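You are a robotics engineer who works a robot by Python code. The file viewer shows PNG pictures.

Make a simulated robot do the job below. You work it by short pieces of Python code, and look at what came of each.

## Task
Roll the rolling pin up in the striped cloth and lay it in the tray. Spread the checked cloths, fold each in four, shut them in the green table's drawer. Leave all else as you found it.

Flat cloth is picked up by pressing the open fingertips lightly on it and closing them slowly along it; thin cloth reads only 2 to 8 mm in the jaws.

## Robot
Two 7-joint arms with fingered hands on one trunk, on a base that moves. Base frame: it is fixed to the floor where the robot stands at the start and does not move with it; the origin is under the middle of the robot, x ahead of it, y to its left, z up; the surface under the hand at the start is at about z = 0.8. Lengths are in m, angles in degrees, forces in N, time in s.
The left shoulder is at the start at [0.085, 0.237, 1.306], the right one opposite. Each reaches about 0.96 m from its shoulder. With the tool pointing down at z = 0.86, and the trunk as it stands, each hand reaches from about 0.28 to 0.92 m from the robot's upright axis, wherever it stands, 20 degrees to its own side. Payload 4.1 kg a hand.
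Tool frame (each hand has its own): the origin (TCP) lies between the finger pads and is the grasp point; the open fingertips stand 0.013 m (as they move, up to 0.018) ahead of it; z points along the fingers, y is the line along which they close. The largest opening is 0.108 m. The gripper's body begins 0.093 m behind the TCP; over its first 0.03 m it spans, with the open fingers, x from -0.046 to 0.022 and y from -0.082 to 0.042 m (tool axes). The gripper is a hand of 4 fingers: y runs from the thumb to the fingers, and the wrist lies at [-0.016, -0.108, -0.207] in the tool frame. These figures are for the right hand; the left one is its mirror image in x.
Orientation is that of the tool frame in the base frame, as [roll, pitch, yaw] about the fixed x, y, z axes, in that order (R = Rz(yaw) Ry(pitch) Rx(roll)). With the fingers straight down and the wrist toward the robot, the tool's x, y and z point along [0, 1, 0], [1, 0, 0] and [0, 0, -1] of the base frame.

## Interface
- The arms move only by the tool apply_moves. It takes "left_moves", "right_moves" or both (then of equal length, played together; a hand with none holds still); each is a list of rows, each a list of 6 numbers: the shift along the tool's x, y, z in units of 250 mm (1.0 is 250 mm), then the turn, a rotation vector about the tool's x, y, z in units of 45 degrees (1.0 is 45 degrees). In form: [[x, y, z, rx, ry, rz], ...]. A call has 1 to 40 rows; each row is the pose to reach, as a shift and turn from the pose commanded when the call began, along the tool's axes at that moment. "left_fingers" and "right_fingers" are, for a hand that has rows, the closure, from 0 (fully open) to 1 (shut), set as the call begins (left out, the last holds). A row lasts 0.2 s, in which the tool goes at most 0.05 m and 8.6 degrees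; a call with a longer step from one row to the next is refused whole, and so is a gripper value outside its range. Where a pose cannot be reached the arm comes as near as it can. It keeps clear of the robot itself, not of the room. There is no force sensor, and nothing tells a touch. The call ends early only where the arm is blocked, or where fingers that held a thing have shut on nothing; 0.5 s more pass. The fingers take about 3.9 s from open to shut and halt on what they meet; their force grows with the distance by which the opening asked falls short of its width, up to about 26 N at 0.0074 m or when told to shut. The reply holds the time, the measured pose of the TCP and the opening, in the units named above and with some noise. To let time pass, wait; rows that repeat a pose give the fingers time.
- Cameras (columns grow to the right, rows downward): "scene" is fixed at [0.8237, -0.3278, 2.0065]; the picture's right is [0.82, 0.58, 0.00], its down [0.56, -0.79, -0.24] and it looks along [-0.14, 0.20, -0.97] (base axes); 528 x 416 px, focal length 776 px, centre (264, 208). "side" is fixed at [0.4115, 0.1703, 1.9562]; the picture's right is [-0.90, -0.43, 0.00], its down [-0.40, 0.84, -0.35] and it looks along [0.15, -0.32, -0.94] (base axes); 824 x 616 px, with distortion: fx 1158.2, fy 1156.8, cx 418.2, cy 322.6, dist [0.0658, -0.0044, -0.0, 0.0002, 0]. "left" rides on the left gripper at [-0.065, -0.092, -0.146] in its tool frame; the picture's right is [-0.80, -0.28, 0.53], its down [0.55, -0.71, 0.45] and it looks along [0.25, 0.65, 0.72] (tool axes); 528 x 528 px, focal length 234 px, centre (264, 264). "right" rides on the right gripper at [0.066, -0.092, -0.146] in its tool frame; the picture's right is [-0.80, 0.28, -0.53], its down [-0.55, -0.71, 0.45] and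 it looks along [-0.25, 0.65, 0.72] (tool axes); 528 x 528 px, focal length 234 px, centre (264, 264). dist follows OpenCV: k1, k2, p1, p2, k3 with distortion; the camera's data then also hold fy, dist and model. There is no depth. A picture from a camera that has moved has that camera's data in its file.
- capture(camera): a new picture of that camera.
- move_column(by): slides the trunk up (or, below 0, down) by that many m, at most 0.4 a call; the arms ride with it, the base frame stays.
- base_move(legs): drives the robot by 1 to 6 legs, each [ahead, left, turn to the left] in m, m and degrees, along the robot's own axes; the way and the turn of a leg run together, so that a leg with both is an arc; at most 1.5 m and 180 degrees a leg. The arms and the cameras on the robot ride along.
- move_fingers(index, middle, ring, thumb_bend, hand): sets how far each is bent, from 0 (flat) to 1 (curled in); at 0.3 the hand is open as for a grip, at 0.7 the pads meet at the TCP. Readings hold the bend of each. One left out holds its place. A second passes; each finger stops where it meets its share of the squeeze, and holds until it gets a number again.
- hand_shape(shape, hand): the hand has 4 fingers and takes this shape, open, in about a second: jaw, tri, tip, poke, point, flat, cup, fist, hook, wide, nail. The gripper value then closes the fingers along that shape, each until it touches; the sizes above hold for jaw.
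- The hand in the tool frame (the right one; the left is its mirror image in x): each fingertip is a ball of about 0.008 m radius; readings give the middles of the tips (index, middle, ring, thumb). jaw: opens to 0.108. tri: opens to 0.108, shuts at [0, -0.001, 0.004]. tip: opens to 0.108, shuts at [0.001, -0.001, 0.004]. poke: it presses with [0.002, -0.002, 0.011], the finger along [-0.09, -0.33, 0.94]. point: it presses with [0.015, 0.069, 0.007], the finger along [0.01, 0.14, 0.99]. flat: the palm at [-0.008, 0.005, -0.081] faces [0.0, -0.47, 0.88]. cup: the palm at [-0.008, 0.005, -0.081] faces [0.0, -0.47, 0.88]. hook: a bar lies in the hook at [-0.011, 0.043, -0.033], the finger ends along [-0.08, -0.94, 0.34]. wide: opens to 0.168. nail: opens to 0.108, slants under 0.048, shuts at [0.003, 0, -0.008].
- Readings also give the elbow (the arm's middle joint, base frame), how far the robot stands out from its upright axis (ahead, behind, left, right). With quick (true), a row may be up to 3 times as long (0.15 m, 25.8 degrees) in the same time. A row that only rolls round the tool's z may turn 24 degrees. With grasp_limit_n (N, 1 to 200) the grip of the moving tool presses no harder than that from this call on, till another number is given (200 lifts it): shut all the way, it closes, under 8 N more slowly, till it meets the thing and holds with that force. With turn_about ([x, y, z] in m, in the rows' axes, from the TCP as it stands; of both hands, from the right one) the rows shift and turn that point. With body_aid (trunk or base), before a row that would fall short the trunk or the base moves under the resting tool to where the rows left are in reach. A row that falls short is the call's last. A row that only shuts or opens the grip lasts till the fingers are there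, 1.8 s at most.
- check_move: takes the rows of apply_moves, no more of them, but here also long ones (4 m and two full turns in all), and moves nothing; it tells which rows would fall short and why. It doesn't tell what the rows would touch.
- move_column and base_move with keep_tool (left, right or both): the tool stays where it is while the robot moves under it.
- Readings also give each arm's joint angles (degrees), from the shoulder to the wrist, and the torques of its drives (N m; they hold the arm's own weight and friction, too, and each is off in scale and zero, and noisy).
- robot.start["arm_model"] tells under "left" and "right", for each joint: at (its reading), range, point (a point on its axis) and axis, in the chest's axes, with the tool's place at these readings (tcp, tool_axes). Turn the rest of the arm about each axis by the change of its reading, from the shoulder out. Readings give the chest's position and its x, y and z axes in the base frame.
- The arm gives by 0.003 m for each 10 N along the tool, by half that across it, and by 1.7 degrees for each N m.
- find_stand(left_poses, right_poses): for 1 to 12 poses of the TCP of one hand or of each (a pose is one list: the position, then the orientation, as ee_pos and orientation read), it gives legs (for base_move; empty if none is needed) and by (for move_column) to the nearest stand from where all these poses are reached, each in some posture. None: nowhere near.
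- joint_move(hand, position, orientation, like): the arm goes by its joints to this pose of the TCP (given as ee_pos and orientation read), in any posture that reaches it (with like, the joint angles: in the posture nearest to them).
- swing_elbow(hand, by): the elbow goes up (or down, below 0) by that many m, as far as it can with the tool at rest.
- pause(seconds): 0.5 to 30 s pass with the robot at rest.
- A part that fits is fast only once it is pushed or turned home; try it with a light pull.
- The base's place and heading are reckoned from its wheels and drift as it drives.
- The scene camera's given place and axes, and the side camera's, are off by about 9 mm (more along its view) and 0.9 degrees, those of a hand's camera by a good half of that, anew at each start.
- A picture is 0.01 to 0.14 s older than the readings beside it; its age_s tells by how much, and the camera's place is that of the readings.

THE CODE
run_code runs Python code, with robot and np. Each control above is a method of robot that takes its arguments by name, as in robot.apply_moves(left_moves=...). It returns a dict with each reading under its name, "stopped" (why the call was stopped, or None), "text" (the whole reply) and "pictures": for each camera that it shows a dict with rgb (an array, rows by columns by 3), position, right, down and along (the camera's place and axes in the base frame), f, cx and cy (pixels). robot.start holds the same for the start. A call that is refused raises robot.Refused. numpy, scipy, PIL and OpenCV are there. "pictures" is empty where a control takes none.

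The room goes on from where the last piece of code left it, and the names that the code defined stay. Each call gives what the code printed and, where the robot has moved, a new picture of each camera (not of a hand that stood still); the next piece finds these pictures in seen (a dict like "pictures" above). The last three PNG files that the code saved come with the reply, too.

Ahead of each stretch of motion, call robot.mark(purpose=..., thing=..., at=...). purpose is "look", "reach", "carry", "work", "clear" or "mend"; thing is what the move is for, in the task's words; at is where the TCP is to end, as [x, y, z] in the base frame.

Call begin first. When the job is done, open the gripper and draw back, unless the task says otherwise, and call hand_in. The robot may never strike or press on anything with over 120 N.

Request:
begin()

```text
The code runs in /workdir/runs/start0.
t: 0.0
left_ee_pos: [0.6696, 0.1452, 0.9687]
left_orientation: [180.0, 0.0, 90.0]
left_finger_gap: 0.1076
left_shape: jaw
left_bend: [0.3, 0.3, 0.3, 0.3]
left_fingertips: [[-0.0086, 0.0606, 0.004], [0.01, 0.0619, 0.004], [0.0273, 0.0623, -0.0003], [0.0065, -0.0614, 0.0027]]
left_joint angles: [45.3, 39.9, -53.9, 108.8, 26.5, -82.6, 66.6]
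left_joint torques: [22.71, 7.71, 8.18, 3.96, -1.62, 0.45, 0.18]
left_elbow: [0.357, 0.427, 1.111]
right_ee_pos: [0.4507, -0.3335, 0.9984]
right_orientation: [-180.0, 0.0, 90.0]
right_finger_gap: 0.1079
right_shape: jaw
right_bend: [0.3, 0.3, 0.3, 0.3]
right_fingertips: [[0.0095, 0.0605, 0.0045], [-0.0098, 0.0621, 0.0045], [-0.0275, 0.0617, 0.0005], [-0.0071, -0.0611, 0.0025]]
right_joint angles: [7.7, 7.4, 8.8, 143.8, 10.4, -114.6, 2.2]
right_joint torques: [6.48, 2.82, 1.07, 4.32, -0.77, 0.89, -0.11]
right_elbow: [0.155, -0.291, 0.928]
trunk travel left (down, up): [-0.806, 0.134]
robot x, y, heading: [0.0027, -0.0024, 0.0]
stands out: [0.75, 0.29, 0.5, 0.39]
chest position: [0.0022, -0.0, 1.3003]
chest axes: [[1.0, 0.0, -0.0017], [0.0, 1.0, 0.0], [0.0017, 0.0, 1.0]]
at 0 s; pictures: scene, right, left, side
```

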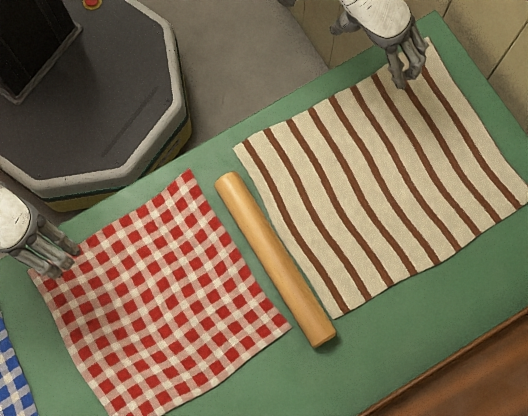

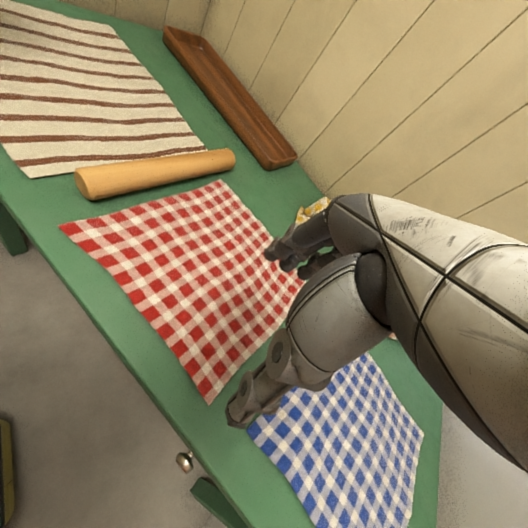

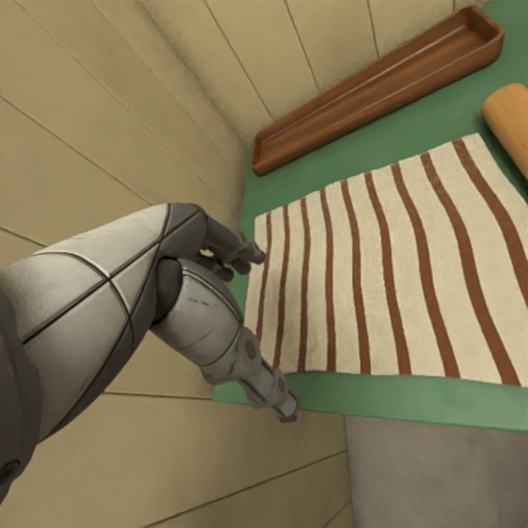

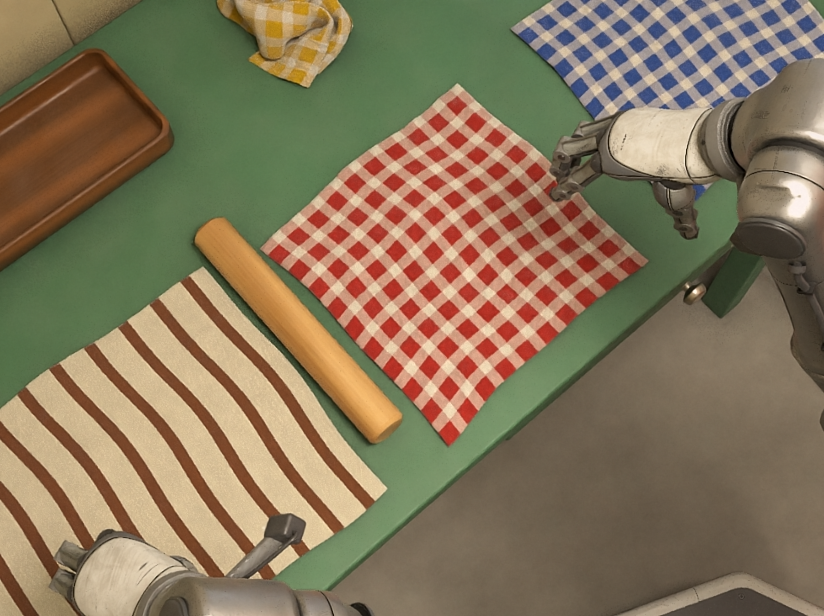

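```python
import numpy as np, cv2, json
from PIL import Image
S=robot.start
print(S.keys())
for k,v in S['pictures'].items():
    print(k,{a:(b if a!='rgb' else b.shape) for a,b in v.items()})
print(S['arm_model'])
print(S['text'])
def save(im,name,s=2):
    Image.fromarray(cv2.resize(np.asarray(im),None,fx=s,fy=s,interpolation=cv2.INTER_CUBIC)).save(name)
save(S['pictures']['scene']['rgb'],'a.png',2.5)
save(S['pictures']['side']['rgb'],'b.png',1.8)
save(S['pictures']['right']['rgb'],'c.png',2.2)
```

```text
dict_keys(['stopped', 'text', 't', 'left_ee_pos', 'left_orientation', 'left_finger_gap', 'left_shape', 'left_bend', 'left_fingertips', 'left_joint angles', 'left_joint torques', 'left_elbow', 'right_ee_pos', 'right_orientation', 'right_finger_gap', 'right_shape', 'right_bend', 'right_fingertips', 'right_joint angles', 'right_joint torques', 'right_elbow', 'trunk travel left (down, up)', 'robot x, y, heading', 'stands out', 'chest position', 'chest axes', 'pictures', 'arm_model'])
scene {'position': array([ 0.8237, -0.3278,  2.0065]), 'right': array([0.8155, 0.5787, 0.    ]), 'down': array([ 0.5618, -0.7916, -0.2404]), 'along': array([-0.1392,  0.1961, -0.9707]), 'f': 776.3, 'cx': 264.0, 'cy': 208.0, 'age_s': 0.04, 'rgb': (416, 528, 3)}
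right {'position': array([ 0.3589, -0.268 ,  1.1445]), 'right': array([ 0.2837, -0.7983,  0.5312]), 'down': array([-0.7063, -0.5486, -0.4474]), 'along': array([ 0.6486, -0.2482, -0.7196]), 'f': 234.3, 'cx': 264.0, 'cy': 264.0, 'age_s': 0.049, 'rgb': (528, 528, 3)}
left {'position': array([0.5775, 0.0803, 1.1146]), 'right': array([-0.2845, -0.7974, -0.5322]), 'down': array([-0.7058,  0.5499, -0.4466]), 'along': array([ 0.6487,  0.2485, -0.7193]), 'f': 234.3, 'cx': 264.0, 'cy': 264.0, 'age_s': 0.05, 'rgb': (528, 528, 3)}
side {'position': array([0.4115, 0.1703, 1.9562]), 'right': array([-0.9029, -0.4298,  0.    ]), 'down': array([-0.402 ,  0.8445, -0.3539]), 'along': array([ 0.1521, -0.3195, -0.9353]), 'f': 1158.2, 'cx': 418.2, 'cy': 322.6, 'fy': 1156.8, 'dist': array([ 0.0658, -0.0044, -0.    ,  0.0002,  0.    ]), 'model': 'radial', 'age_s': 0.031, 'rgb': (616, 824, 3)}
{'left': {'at': [45.28, 39.85, -53.89, 108.76, 26.51, -82.58, 66.62], 'range': [[-66.0, 170.0], [-23.0, 147.0], [-147.0, 147.0], [2.0, 144.0], [-164.0, 164.0], [-115.0, 115.0], [-172.0, 172.0]], 'point': [[0.0678, 0.1657, -0.0006], [0.0833, 0.2373, 0.0056], [0.1587, 0.3017, -0.0525], [0.3547, 0.4274, -0.1888], [0.4221, 0.3402, -0.1899], [0.5575, 0.1617, -0.1233], [0.5908, 0.1616, -0.1672]], 'axis': [[0.0005, -0.9553, -0.2955], [0.7025, -0.21, 0.68], [-0.6565, -0.56, 0.5054], [-0.4057, -0.3027, -0.8624], [-0.391, 0.9104, -0.1355], [-0.7318, -0.3968, -0.5541], [-0.604, 0.001, 0.797]], 'slides': [False, False, False, False, False, False, False], 'tcp': [0.6663, 0.1452, -0.33], 'tool_axes': [[0.0006, 1.0, -0.0009], [1.0, -0.0006, 0.0028], [0.0028, -0.0009, -1.0]]}, 'right': {'at': [7.72, 7.39, 8.8, 143.78, 10.45, -114.61, 2.19], 'range': [[-66.0, 170.0], [-23.0, 147.0], [-147.0, 147.0], [2.0, 144.0], [-164.0,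 164.0], [-115.0, 115.0], [-172.0, 172.0]], 'point': [[0.0678, -0.1657, -0.0006], [0.0708, -0.2392, -0.0004], [0.0862, -0.2537, -0.1133], [0.153, -0.291, -0.3721], [0.2305, -0.2925, -0.2936], [0.3385, -0.3497, -0.0944], [0.3718, -0.3497, -0.1382]], 'axis': [[-0.0005, -0.9553, 0.2955], [-0.9907, -0.0397, -0.1299], [0.134, -0.1259, -0.983], [-0.1292, -0.9856, 0.1086], [0.4725, 0.0351, 0.8806], [0.031, -0.9993, 0.0232], [0.604, 0.0002, -0.797]], 'slides': [False, False, False, False, False, False, False], 'tcp': [0.4473, -0.3335, -0.301], 'tool_axes': [[-0.0005, 1.0, -0.0001], [1.0, 0.0005, 0.0028], [0.0028, -0.0001, -1.0]]}}
t: 0.0
left_ee_pos: [0.6696, 0.1452, 0.9687]
left_orientation: [180.0, 0.0, 90.0]
left_finger_gap: 0.1076
left_shape: jaw
left_bend: [0.3, 0.3, 0.3, 0.3]
left_fingertips: [[-0.0086, 0.0606, 0.004], [0.01, 0.0619, 0.004], [0.0273, 0.0623, -0.0003], [0.0065, -0.0614, 0.0027]]
left_joint angles: [45.3, 39.9, -53.9, 108.8, 26.5, -82.6, 66.6]
left_joint torques: [22.71, 7.71, 8.18, 3.96, -1.62, 0.45, 0.18]
left_elbow: [0.357, 0.427, 1.111]
right_ee_pos: [0.4507, -0.3335, 0.9984]
right_orientation: [-180.0, 0.0, 90.0]
right_finger_gap: 0.1079
right_shape: jaw
right_bend: [0.3, 0.3, 0.3, 0.3]
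right_fingertips: [[0.0095, 0.0605, 0.0045], [-0.0098, 0.0621, 0.0045], [-0.0275, 0.0617, 0.0005], [-0.0071, -0.0611, 0.0025]]
right_joint angles: [7.7, 7.4, 8.8, 143.8, 10.4, -114.6, 2.2]
right_joint torques: [6.48, 2.82, 1.07, 4.32, -0.77, 0.89, -0.11]
right_elbow: [0.155, -0.291, 0.928]
trunk travel left (down, up): [-0.806, 0.134]
robot x, y, heading: [0.0027, -0.0024, 0.0]
stands out: [0.75, 0.29, 0.5, 0.39]
chest position: [0.0022, -0.0, 1.3003]
chest axes: [[1.0, 0.0, -0.0017], [0.0, 1.0, 0.0], [0.0017, 0.0, 1.0]]
at 0 s; pictures: a.png, b.png, c.png
```

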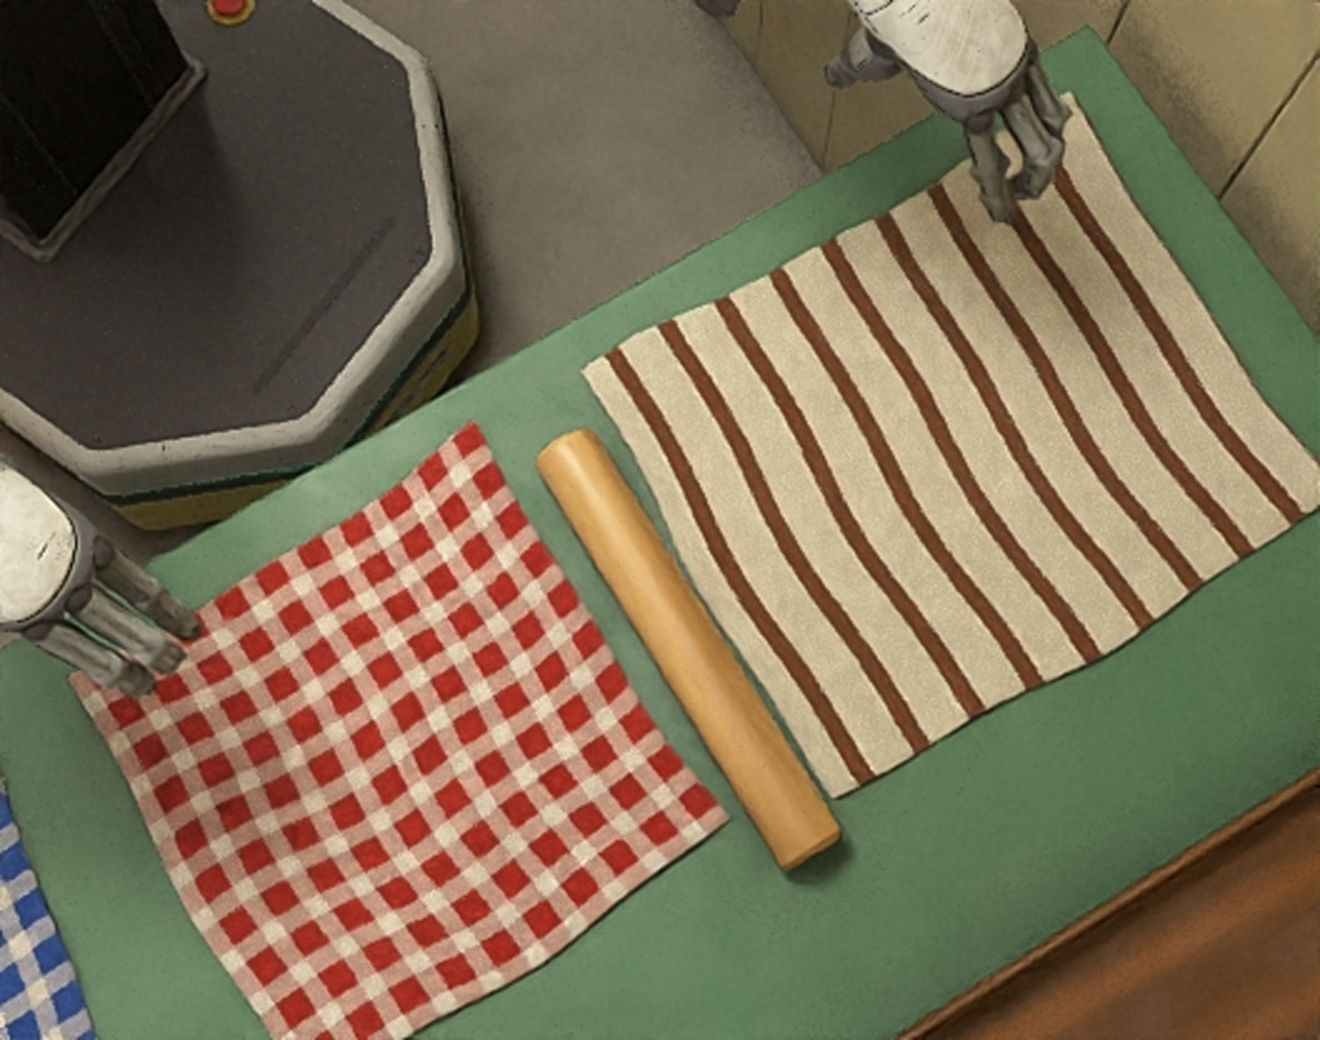

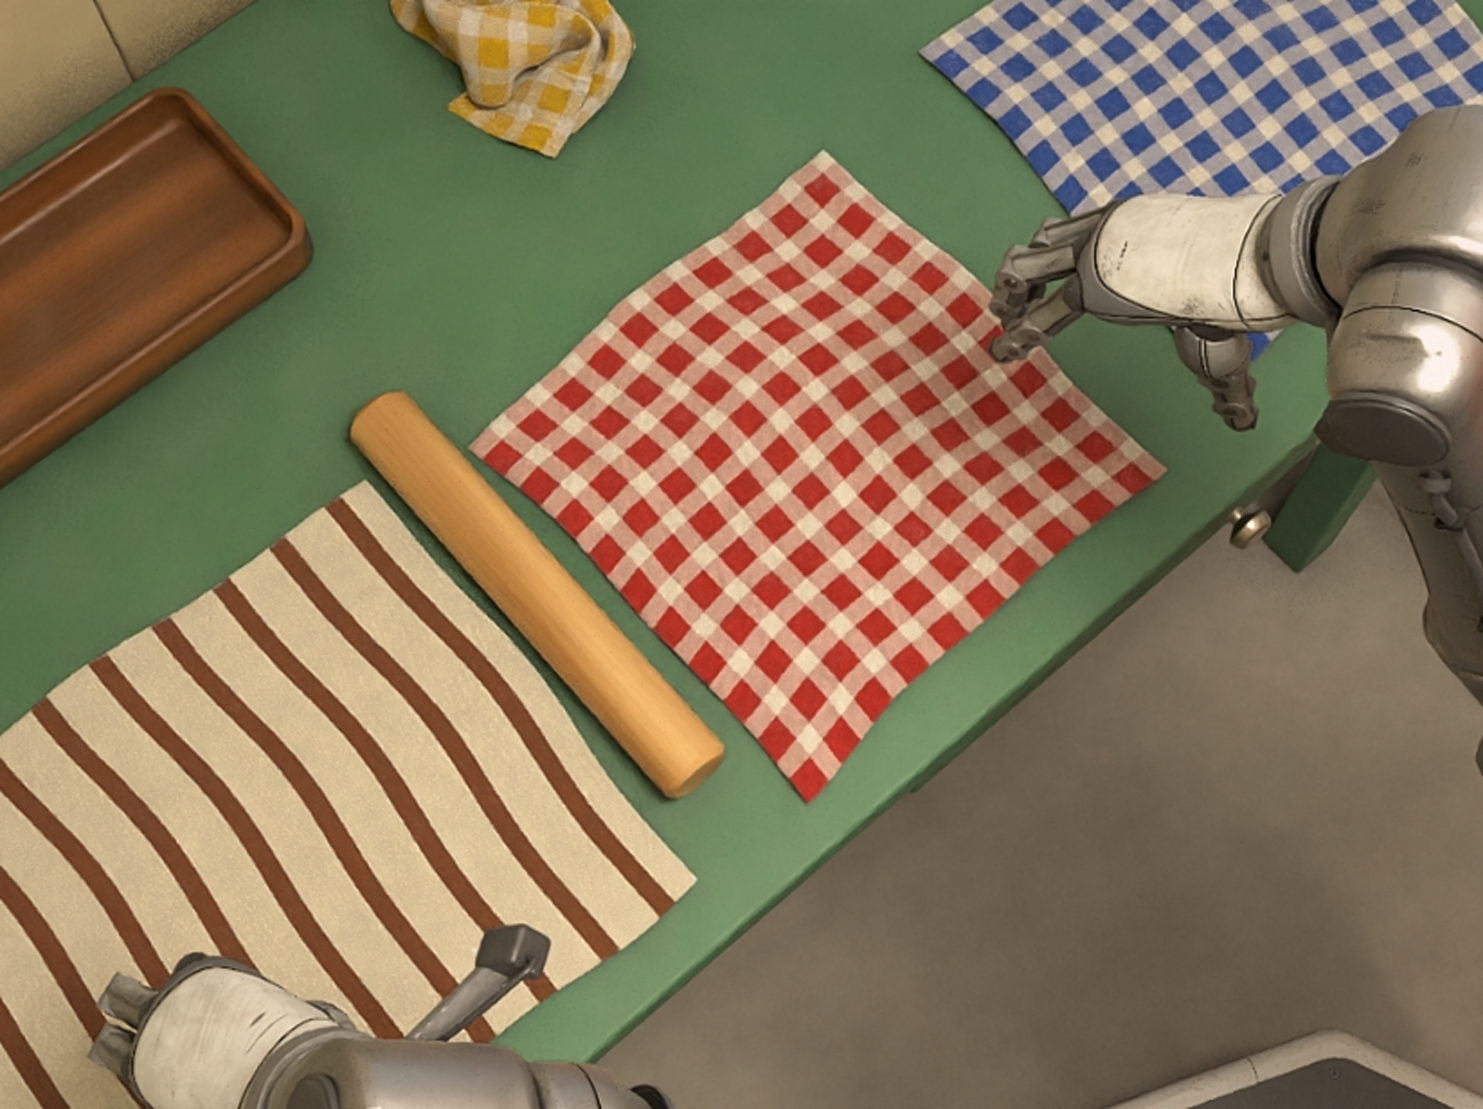

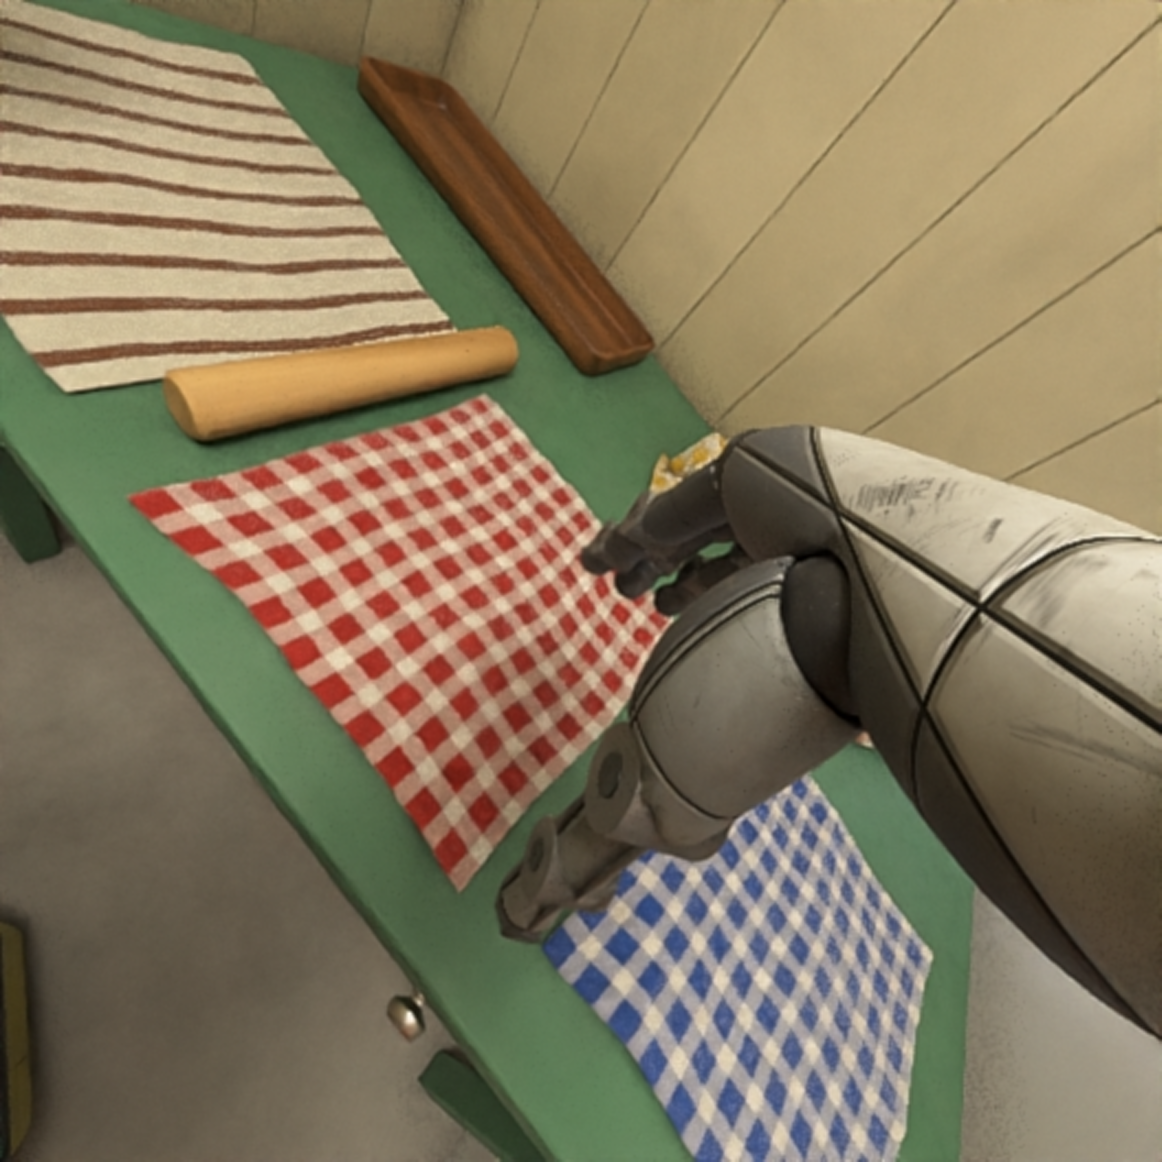

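```python
from scipy.spatial.transform import Rotation as Rot
from scipy.optimize import least_squares
def camR(c): return np.array([c['right'],c['down'],c['along']])
def proj(c,P):
    P=np.asarray(P,float); q=(P-c['position'])@camR(c).T
    x=q[...,0]/q[...,2]; y=q[...,1]/q[...,2]
    if 'dist' in c:
        k=c['dist']; r2=x*x+y*y; d=1+k[0]*r2+k[1]*r2*r2
        x,y=x*d+2*k[2]*x*y+k[3]*(r2+2*x*x), y*d+k[2]*(r2+2*y*y)+2*k[3]*x*y
    return np.stack([c['f']*x+c['cx'],c.get('fy',c['f'])*y+c['cy']],-1), q[...,2]
def ray(c,uv):
    x=(uv[0]-c['cx'])/c['f']; y=(uv[1]-c['cy'])/c.get('fy',c['f'])
    if 'dist' in c:
        k=c['dist']; x0,y0=x,y
        for _ in range(8):
            r2=x*x+y*y; d=1+k[0]*r2+k[1]*r2*r2; x=x0/d;y=y0/d
    d=np.array([x,y,1.])@camR(c); return d/np.linalg.norm(d)
def onz(c,uv,z):
    d=ray(c,uv); return c['position']+d*(z-c['position'][2])/d[2]
def tri(obs):
    A=np.zeros((3,3));b=np.zeros(3)
    for c,uv in obs:
        d=ray(c,uv);M=np.eye(3)-np.outer(d,d);A+=M;b+=M@c['position']
    p=np.linalg.solve(A,b)
    return p,[np.round(proj(c,p)[0]-np.array(uv),1) for c,uv in obs]
def ortho(c,z,x0,x1,y0,y1,res=0.001,grid=0.05):
    xs=np.arange(x1,x0,-res); ys=np.arange(y1,y0,-res)
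    X,Y=np.meshgrid(xs,ys,indexing='ij')
    uv,d=proj(c,np.stack([X,Y,np.full_like(X,z)],-1))
    uv[d<=0.01]=-100
    im=cv2.remap(np.ascontiguousarray(c['rgb']),uv[...,0].astype('f4'),uv[...,1].astype('f4'),cv2.INTER_CUBIC)
    if grid:
        ov=im.copy()
        for x in np.arange(np.ceil(x0/grid)*grid,x1,grid):
            r=int(round((x1-x)/res)); cv2.line(ov,(0,r),(im.shape[1],r),(255,255,255),1)
        for y in np.arange(np.ceil(y0/grid)*grid,y1,grid):
            r=int(round((y1-y)/res)); cv2.line(ov,(r,0),(r,im.shape[0]),(255,255,255),1)
        im=cv2.addWeighted(im,0.75,ov,0.25,0)
        for x in np.arange(np.ceil(x0/grid)*grid,x1,grid):
            r=int(round((x1-x)/res)); cv2.putText(im,'%.2f'%x,(2,r-2),0,0.4,(0,255,255),1)
        for y in np.arange(np.ceil(y0/grid)*grid,y1,grid):
            r=int(round((y1-y)/res)); cv2.putText(im,'%.2f'%y,(r+2,12),0,0.4,(0,255,255),1)
    return im
np.set_printoptions(precision=4,suppress=True,linewidth=160)
P0=S['pictures']
sc,sd,rc,lc=P0['scene'],P0['side'],P0['right'],P0['left']
def px(p,s): return (np.array(p,float)+0.5)/s-0.5
pts={'red_nl':[(sc,px((474,421),2.5)),(sd,px((809,802),1.8)),(rc,px((128,497),2.2))],
'red_fl':[(sc,px((729,821),2.5)),(sd,px((468,448),1.8)),(rc,px((485,394),2.2))],
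'red_nr':[(sc,px((69,677),2.5)),(sd,px((1167,470),1.8)),(rc,px((460,892),2.2))],
'str_nr':[(sc,px((583,371),2.5)),(sd,px((697,879),1.8)),(rc,px((68,392),2.2))],
'str_fr':[(sc,px((836,797),2.5)),(sd,px((366,480),1.8)),(lc,(478,133))],
'knob':[(sd,px((1249,527),1.8)),(rc,px((405,1017),2.2))],
}
for k,o in pts.items(): print(k,*tri(o),[onz(c,uv,0.8)[:2] for c,uv in o])
for n,c in [('a',sc),('b',sd),('c',rc)]:
    Image.fromarray(ortho(c,0.8,0.25,1.25,-1.0,0.5)).save(n+'.png')
```

```text
red_nl [ 0.5133 -0.1075  0.8161] [array([-3.8,  0.8]), array([-3.8,  3.8]), array([ 1.7, -1.3])] [array([ 0.5133, -0.0998]), array([ 0.5129, -0.1167]), array([ 0.5181, -0.0998])]
red_fl [ 0.7917 -0.2191  0.8125] [array([-3.2, -0.2]), array([-4.6,  2.7]), array([1.1, 0.2])] [array([ 0.7954, -0.2153]), array([ 0.7929, -0.2283]), array([ 0.8063, -0.2152])]
red_nr [ 0.407  -0.3843  0.8152] [array([-3.6,  0.1]), array([-3.5,  3.2]), array([ 1.2, -1.4])] [array([ 0.4062, -0.3815]), array([ 0.4049, -0.3968]), array([ 0.4072, -0.3888])]
str_nr [ 0.5508 -0.0408  0.8165] [array([-3.9,  1.2]), array([-4.1,  4.1]), array([ 1.3, -1.3])] [array([ 0.551 , -0.0313]), array([ 0.551 , -0.0493]), array([ 0.5577, -0.0302])]
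str_fr [ 0.8356 -0.1737  0.8079] [array([-5.7,  2.1]), array([-3.5,  5.4]), array([-3.2, -2.3])] [array([ 0.841 , -0.1649]), array([ 0.8382, -0.1833]), array([ 0.8354, -0.1789])]
knob [ 0.3459 -0.394   0.777 ] [array([0.1, 0.1]), array([ 0. , -0.1])] [array([ 0.3473, -0.383 ]), array([ 0.3467, -0.3861])]
at 0 s; pictures: a.png, b.png, c.png
```

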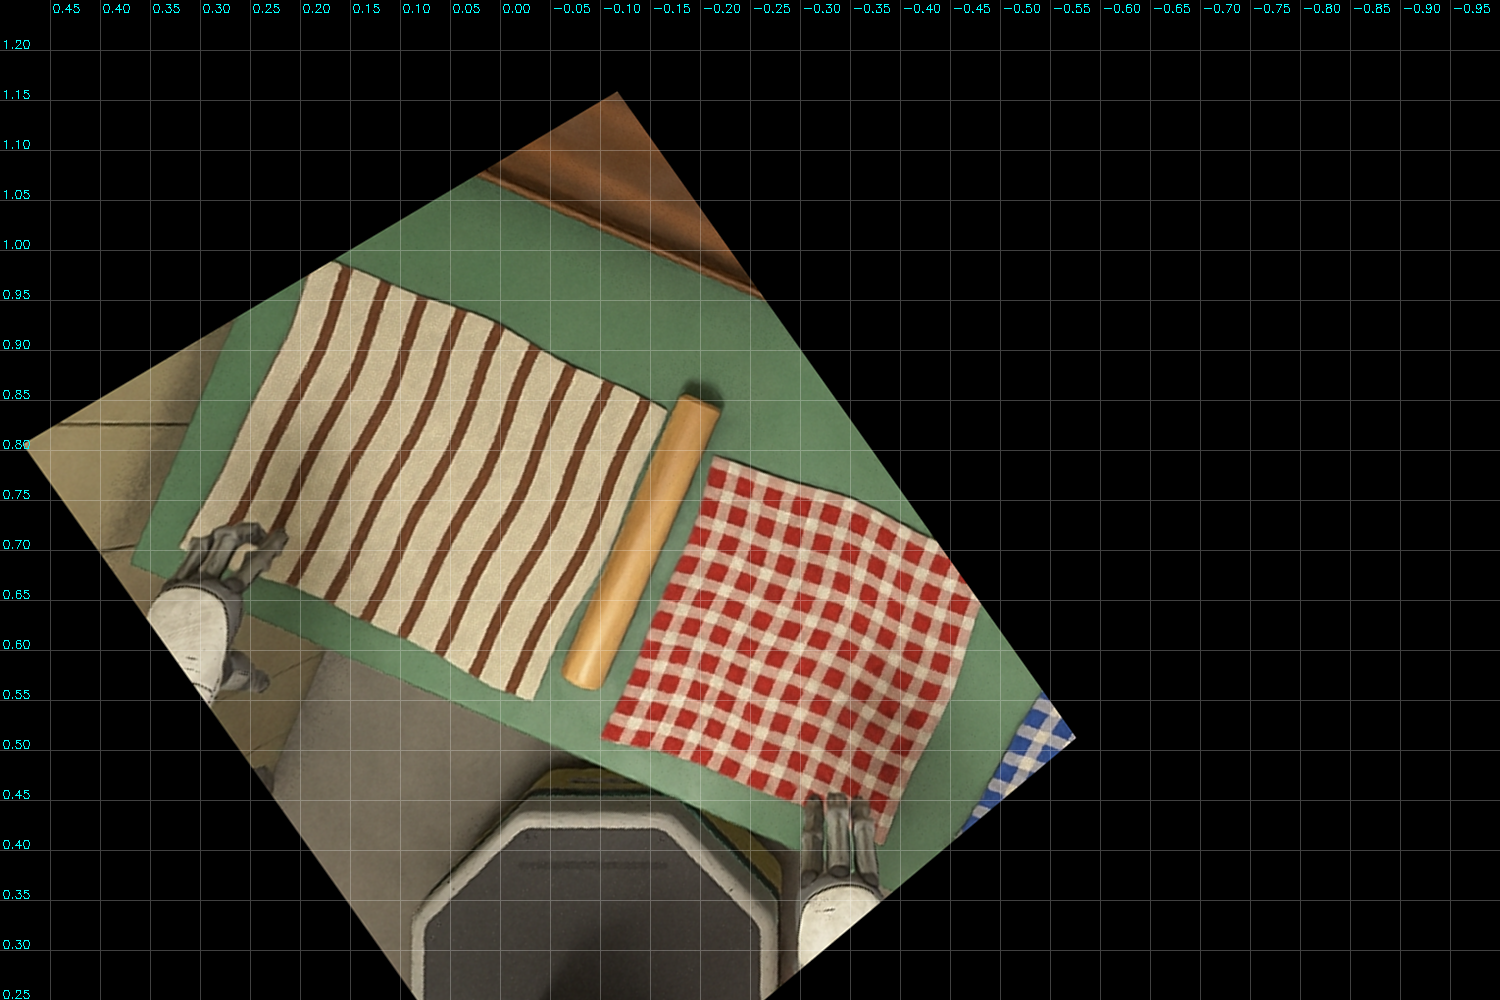

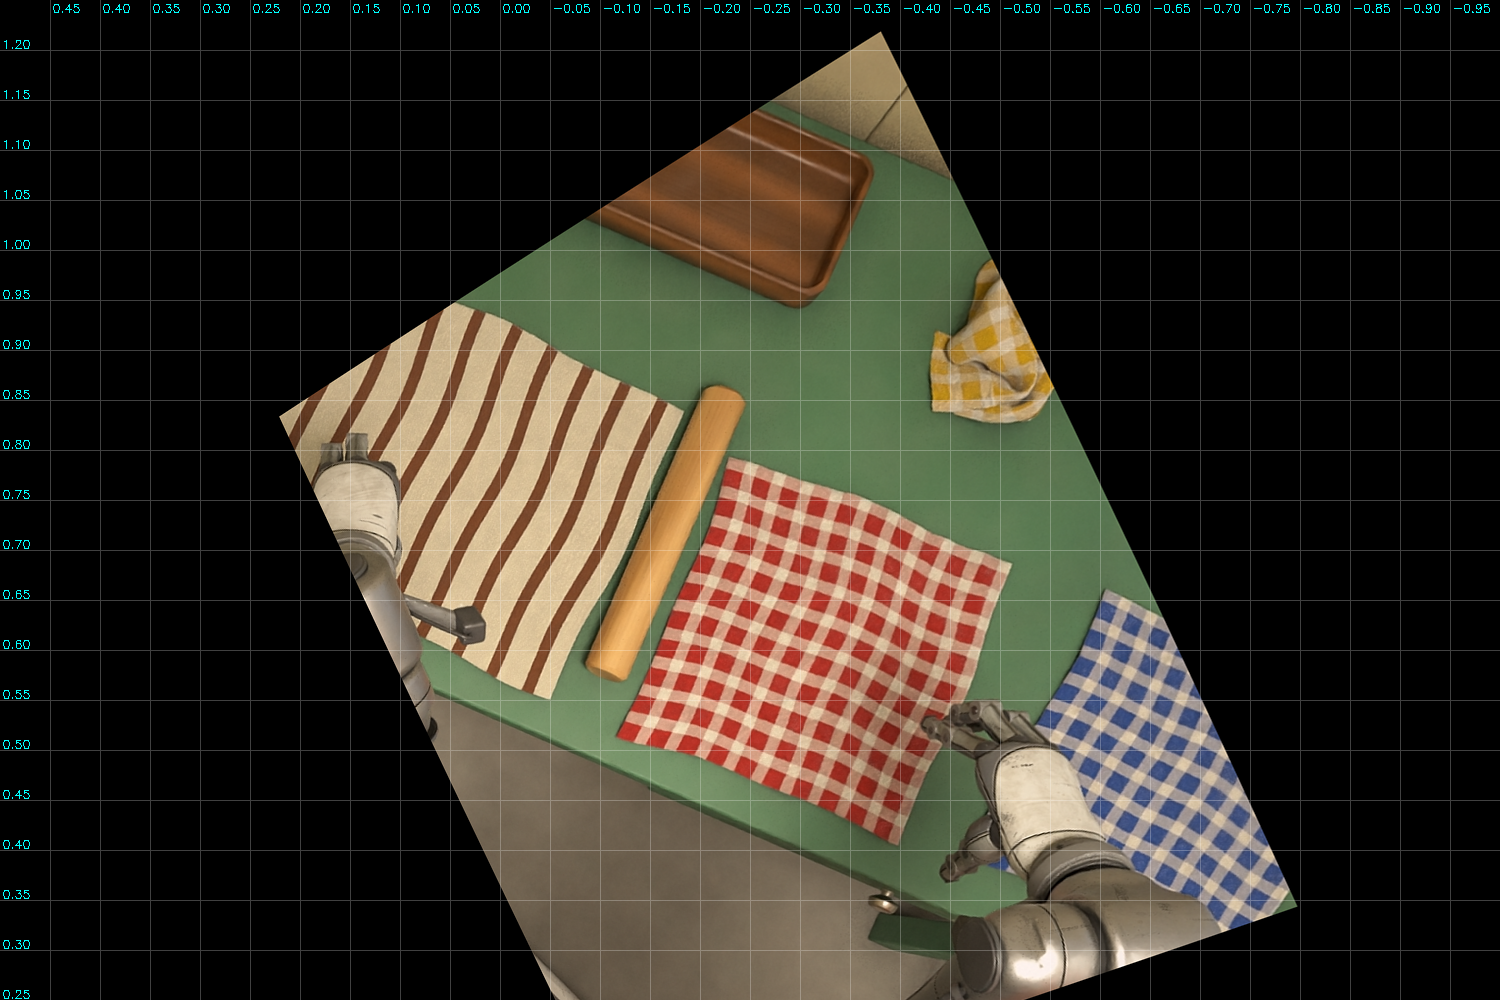

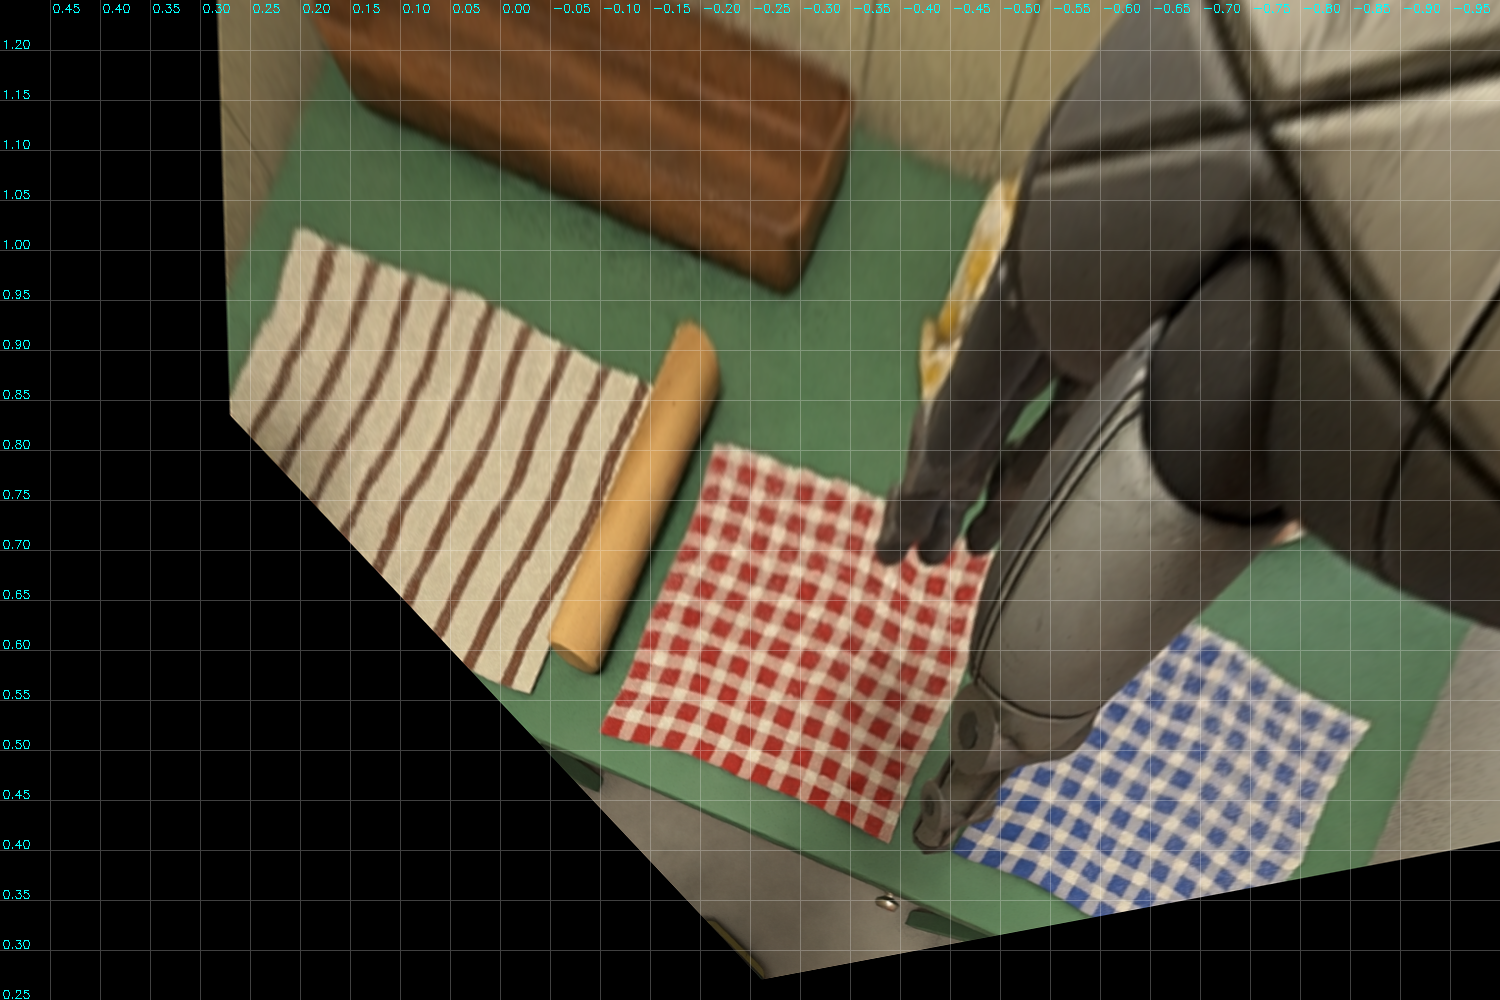

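```python
def crop(c,u0,v0,u1,v1,s):
    return cv2.resize(np.ascontiguousarray(c['rgb'][v0:v1,u0:u1]),None,fx=s,fy=s,interpolation=cv2.INTER_CUBIC)
def Rm(o): return Rot.from_euler('xyz',o,degrees=True).as_matrix()
def tips(r,h): return np.array(r[h+'_ee_pos'])+np.array(r[h+'_fingertips'])@Rm(r[h+'_orientation']).T
def mark_pts(c,P,box,s,rad=None):
    im=crop(c,*box,s)
    uv,d=proj(c,P)
    for p,dd in zip(uv,d):
        q=(p-np.array(box[:2])+0.5)*s-0.5
        cv2.circle(im,(int(round(q[0])),int(round(q[1]))),int(0.008*c['f']/dd*s) if rad is None else rad,(0,255,255),1)
    return im
a=np.hstack([mark_pts(sc,tips(S,'left'),(320,0,450,110),6),mark_pts(sc,tips(S,'right'),(0,180,130,290),6)])
Image.fromarray(a).save('a.png')
b=np.hstack([mark_pts(sd,tips(S,'right'),(530,110,730,260),4),mark_pts(sd,tips(S,'left'),(30,466,230,616),4)])
Image.fromarray(b).save('b.png')
c_=np.hstack([mark_pts(rc,tips(S,'right'),(200,190,400,450),4),mark_pts(lc,tips(S,'left'),(150,190,350,450),4)])
Image.fromarray(c_).save('c.png')
```

```text
at 0 s; pictures: a.png, b.png, c.png
```

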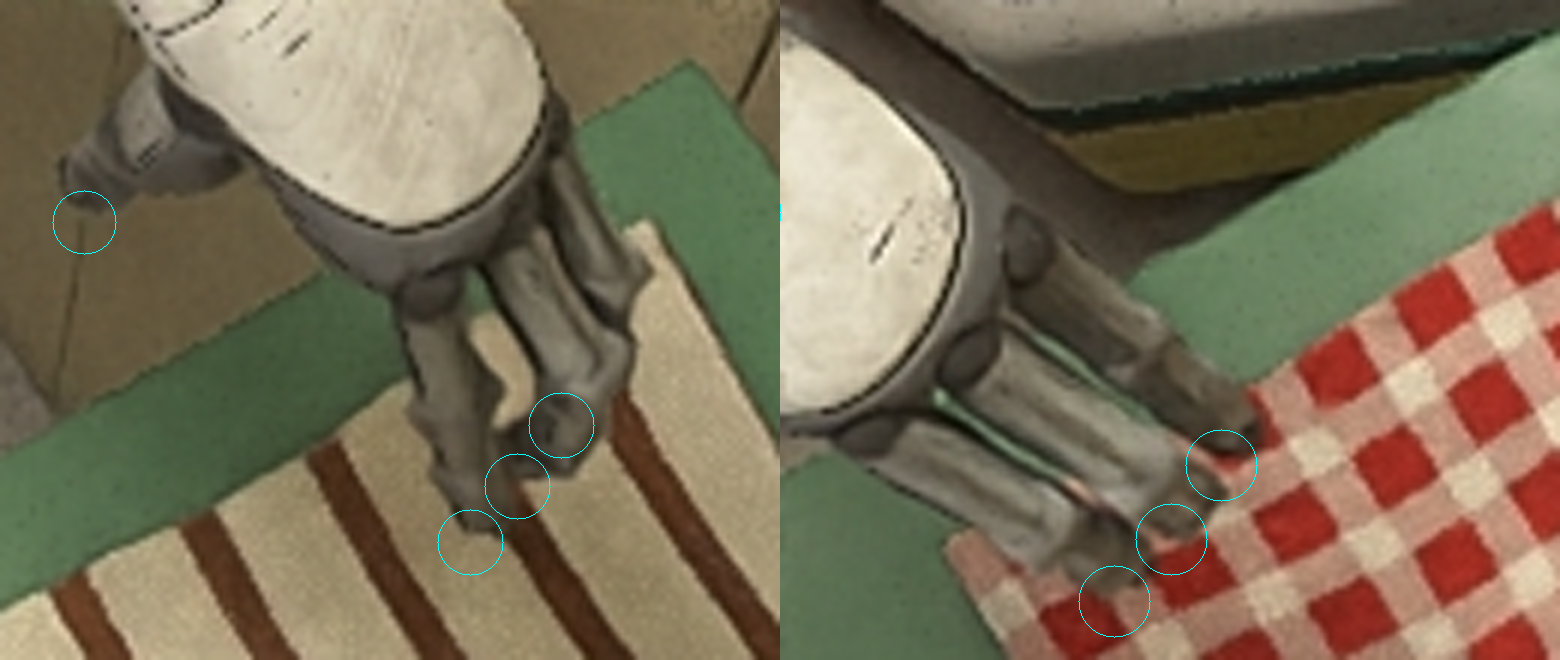

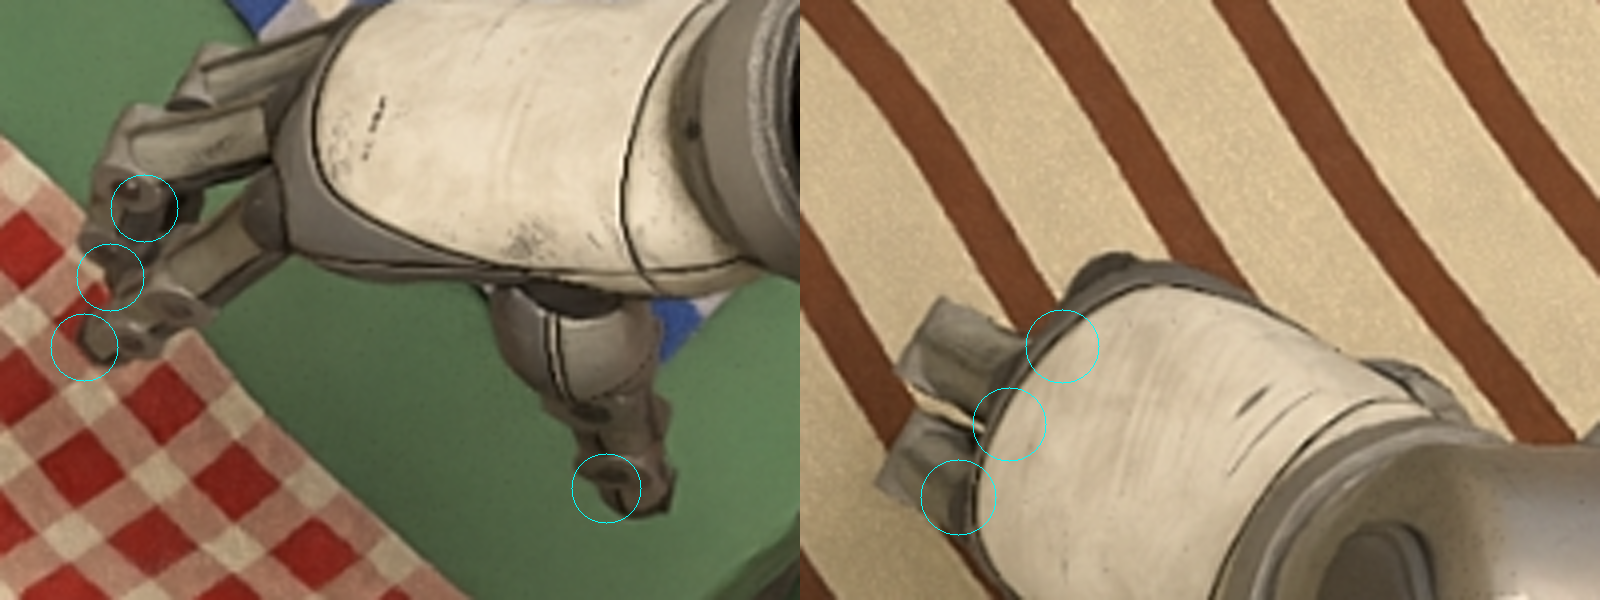

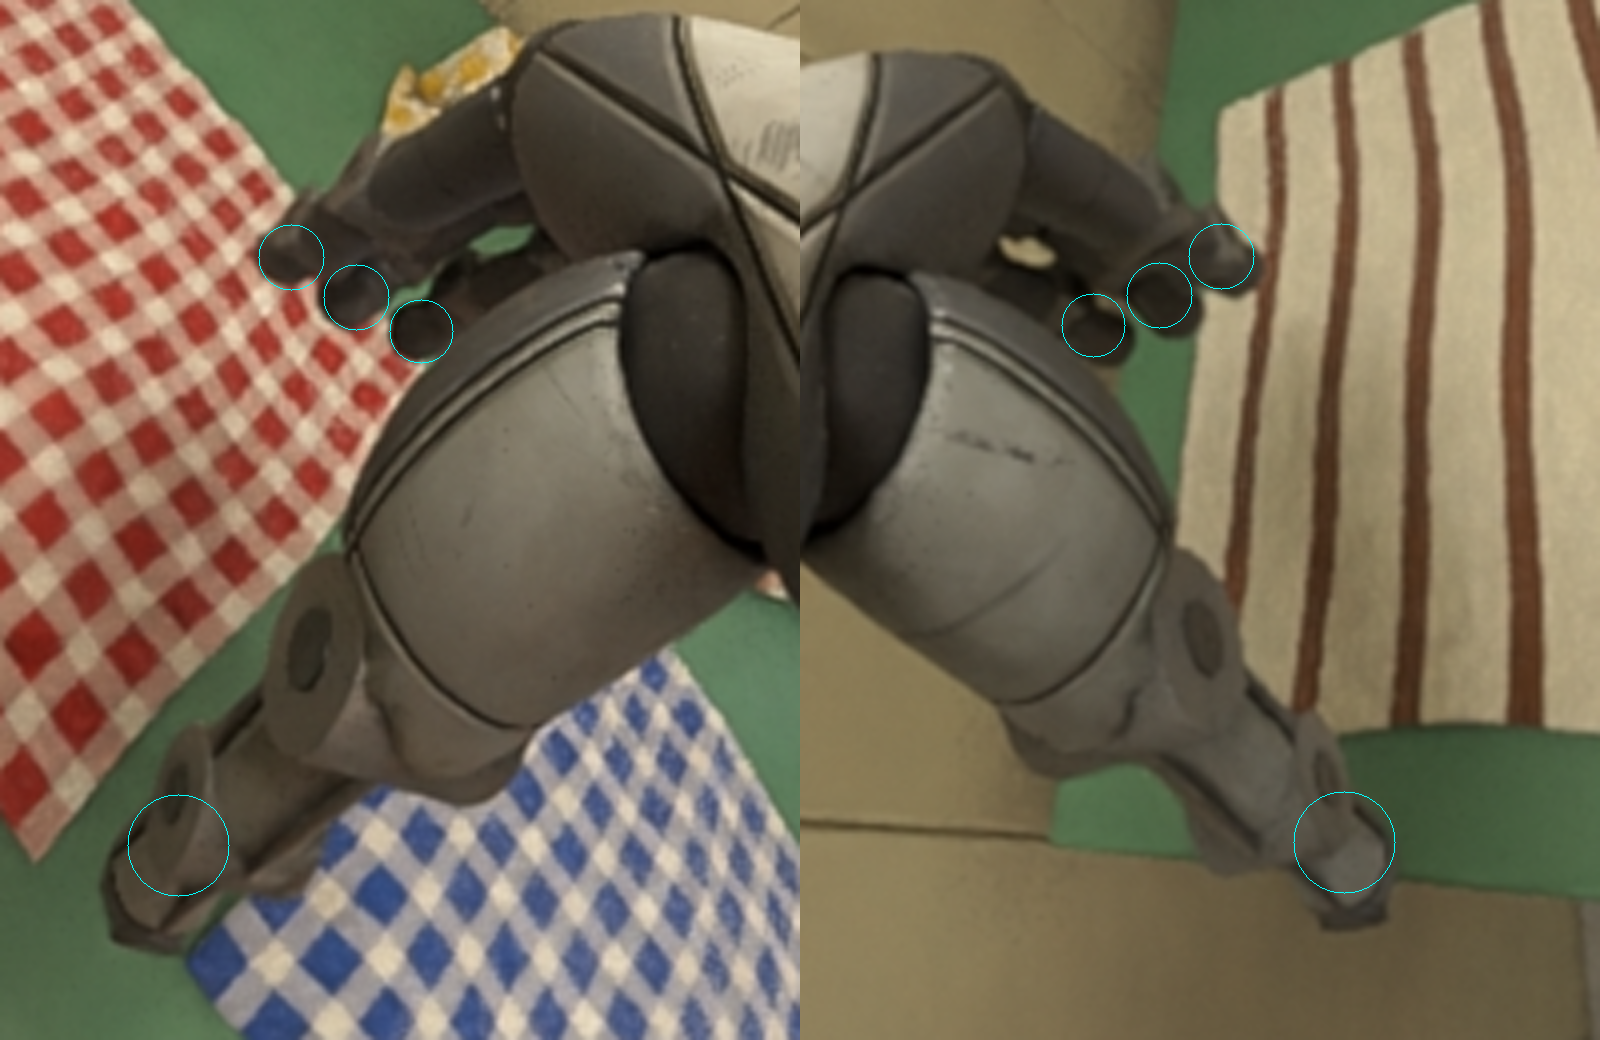

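```python
CAL={k:np.zeros(6) for k in ['scene','side','left','right']}
def corr(c,name,p=None):
    p=CAL[name] if p is None else p
    R=camR(c); R2=Rot.from_rotvec(p[:3]).as_matrix()@R
    d=dict(c); d['right'],d['down'],d['along']=R2; d['position']=c['position']+p[3:]@R
    return d
def gray(im): return im.astype('f4')@np.array([0.0,0.6,0.4],'f4')
def patch(c,P,half,res=0.001):
    xs=P[0]-np.arange(-half,half+1)*res; ys=P[1]-np.arange(-half,half+1)*res
    X,Y=np.meshgrid(xs,ys,indexing='ij')
    uv,d=proj(c,np.stack([X,Y,np.full_like(X,P[2])],-1))
    h,w=c['rgb'].shape[:2]
    if uv[...,0].min()<0 or uv[...,1].min()<0 or uv[...,0].max()>w-1 or uv[...,1].max()>h-1 or d.min()<0.02: return None
    return cv2.remap(gray(c['rgb']),uv[...,0].astype('f4'),uv[...,1].astype('f4'),cv2.INTER_CUBIC)
def match(cref,c,P,half=18,srch=8,thr=0.85):
    a=patch(cref,P,half); b=patch(c,P,half+srch)
    if a is None or b is None or a.std()<12: return None
    r=cv2.matchTemplate(b,a,cv2.TM_CCOEFF_NORMED)
    i,j=np.unravel_index(r.argmax(),r.shape)
    if r[i,j]<thr or min(i,j)==0 or max(i,j)==2*srch: return None
    H=np.array([[r[i+1,j]+r[i-1,j]-2*r[i,j],(r[i+1,j+1]+r[i-1,j-1]-r[i+1,j-1]-r[i-1,j+1])/4],[0,r[i,j+1]+r[i,j-1]-2*r[i,j]]]);H[1,0]=H[0,1]
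    ev=np.linalg.eigvalsh(-H)
    if ev[0]<0.004 or ev[0]/ev[1]<0.15: return None
    g=np.array([r[i+1,j]-r[i-1,j],r[i,j+1]-r[i,j-1]])/2
    d=np.array([i,j])-np.linalg.solve(H,g)-srch
    return proj(c,P-np.array([d[0],d[1],0])*0.001)[0]
# manual seeds
man=[[('scene',px((474,421),2.5)),('side',px((809,802),1.8)),('right',px((128,497),2.2))],
[('scene',px((729,821),2.5)),('side',px((468,448),1.8)),('right',px((485,394),2.2))],
[('scene',px((69,677),2.5)),('side',px((1167,470),1.8)),('right',px((460,892),2.2))],
[('scene',px((583,371),2.5)),('side',px((697,879),1.8)),('right',px((68,392),2.2))],
[('scene',px((836,797),2.5)),('side',px((366,480),1.8)),('left',np.array([478,133.]))],
[('scene',px((1089,25),2.5)),('left',np.array([213,401.]))]]
def cp(p,box,s,off=0): return (np.array([p[0]-off,p[1]])+0.5)/s-0.5+np.array(box[:2])
tl,tr=tips(S,'left'),tips(S,'right')
known=[('scene',tl[0],cp((478,503),(320,0),6),2),('scene',tl[3],cp((92,184),(320,0),6),2),
('scene',tr[0],cp((1228,420),(0,180),6,780),2),('scene',tr[1],cp((1178,500),(0,180),6,780),2),('scene',tr[2],cp((1120,562),(0,180),6,780),2),
('side',tr[0],cp((108,338),(530,110),4),2.5),('side',tr[3],cp((632,480),(530,110),4),2.5),
('right',tr[0],cp((292,257),(200,190),4),1),('right',tr[1],cp((352,297),(200,190),4),1),('right',tr[2],cp((420,331),(200,190),4),1),
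('left',tl[0],cp((1229,264),(150,190),4,800),1),('left',tl[1],cp((1167,303),(150,190),4,800),1),('left',tl[2],cp((1101,333),(150,190),4,800),1)]
names=['scene','side','left','right']
def BA(tracks,z0):
    n=len(tracks)
    def unpack(x): return {k:x[6*i:6*i+6] for i,k in enumerate(names)},x[24]
    def res(x):
        cal,z=unpack(x); C={k:corr(P0[k],k,cal[k]) for k in names}; r=[]
        for k in names:
            s=1 if k in('scene','side') else 0.55
            r+=list(cal[k][:3]/(np.radians(0.55)*s))+list(cal[k][3:]/(np.array([.005,.005,.008])*s))
        for t in tracks:
            ps=np.array([onz(C[k],uv,z) for k,uv in t]); m=ps.mean(0)
            for (k,uv) in t: r+=list((proj(C[k],m)[0]-uv)/0.7)
        for k,P,uv,s in known: r+=list((proj(C[k],P)[0]-uv)/s)
        return np.array(r)
    x0=np.concatenate([CAL[k] for k in names]+[[z0]])
    o=least_squares(res,x0,loss='soft_l1',x_scale=0.01)
    cal,z=unpack(o.x); CAL.update(cal)
    cov=np.linalg.inv(o.jac.T@o.jac)
    print('z',z,'+-',np.sqrt(cov[24,24]),'rms',np.sqrt(np.mean(o.fun**2)),len(tracks))
    for k in names: print(k,np.degrees(cal[k][:3]),cal[k][3:])
    return z
ZT=BA(man,0.81)
for it in range(2):
    C={k:corr(P0[k],k) for k in names}
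    tracks=list(man)
    for x in np.arange(0.3,1.05,0.025):
        for y in np.arange(-0.8,0.35,0.025):
            P=np.array([x,y,ZT])
            ref='side' if patch(C['side'],P,18) is not None else 'scene'
            t=[(ref,proj(C[ref],P)[0])]
            for k in names:
                if k==ref: continue
                m=match(C[ref],C[k],P)
                if m is not None: t.append((k,m))
            if len(t)>1: tracks.append(t)
    print({k:sum(any(kk==k for kk,_ in t) for t in tracks) for k in names})
    ZT=BA(tracks,ZT)
```

```text
z 0.8033831664359925 +- 0.0025217018354850356 rms 0.6416052435762768 6
scene [0.3934 0.3471 0.071 ] [0.0032 0.001  0.0067]
side [0.0521 0.2425 0.1445] [-0.0015  0.0013 -0.001 ]
left [-0.1519  0.5779  0.335 ] [-0.0001 -0.0016  0.0013]
right [ 0.2571 -0.2878  0.451 ] [ 0.0001 -0.0004  0.0083]
{'scene': 166, 'side': 194, 'left': 21, 'right': 172}
z 0.8053274981740747 +- 0.0016050568147898342 rms 0.3335690761078745 204
scene [ 0.2254  0.4901 -0.0054] [0.0074 0.0035 0.0057]
side [0.0014 0.1013 0.1257] [-0.004   0.0031 -0.0003]
left [0.0496 0.6278 0.3619] [ 0.0005 -0.0024 -0.0009]
right [ 0.4796 -0.2734  0.2902] [ 0.0003 -0.0012  0.007 ]
{'scene': 163, 'side': 191, 'left': 20, 'right': 171}
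z 0.8053631108031861 +- 0.0016096939716909555 rms 0.3335545229197771 200
scene [ 0.2025  0.4726 -0.0047] [0.0069 0.004  0.0057]
side [0.0074 0.0843 0.1229] [-0.0043  0.003  -0.0002]
left [0.0128 0.6131 0.353 ] [ 0.0004 -0.0022 -0.0008]
right [ 0.4956 -0.2816  0.2897] [ 0.0003 -0.0013  0.0071]
at 0 s; pictures: none, as the robot has not moved
```

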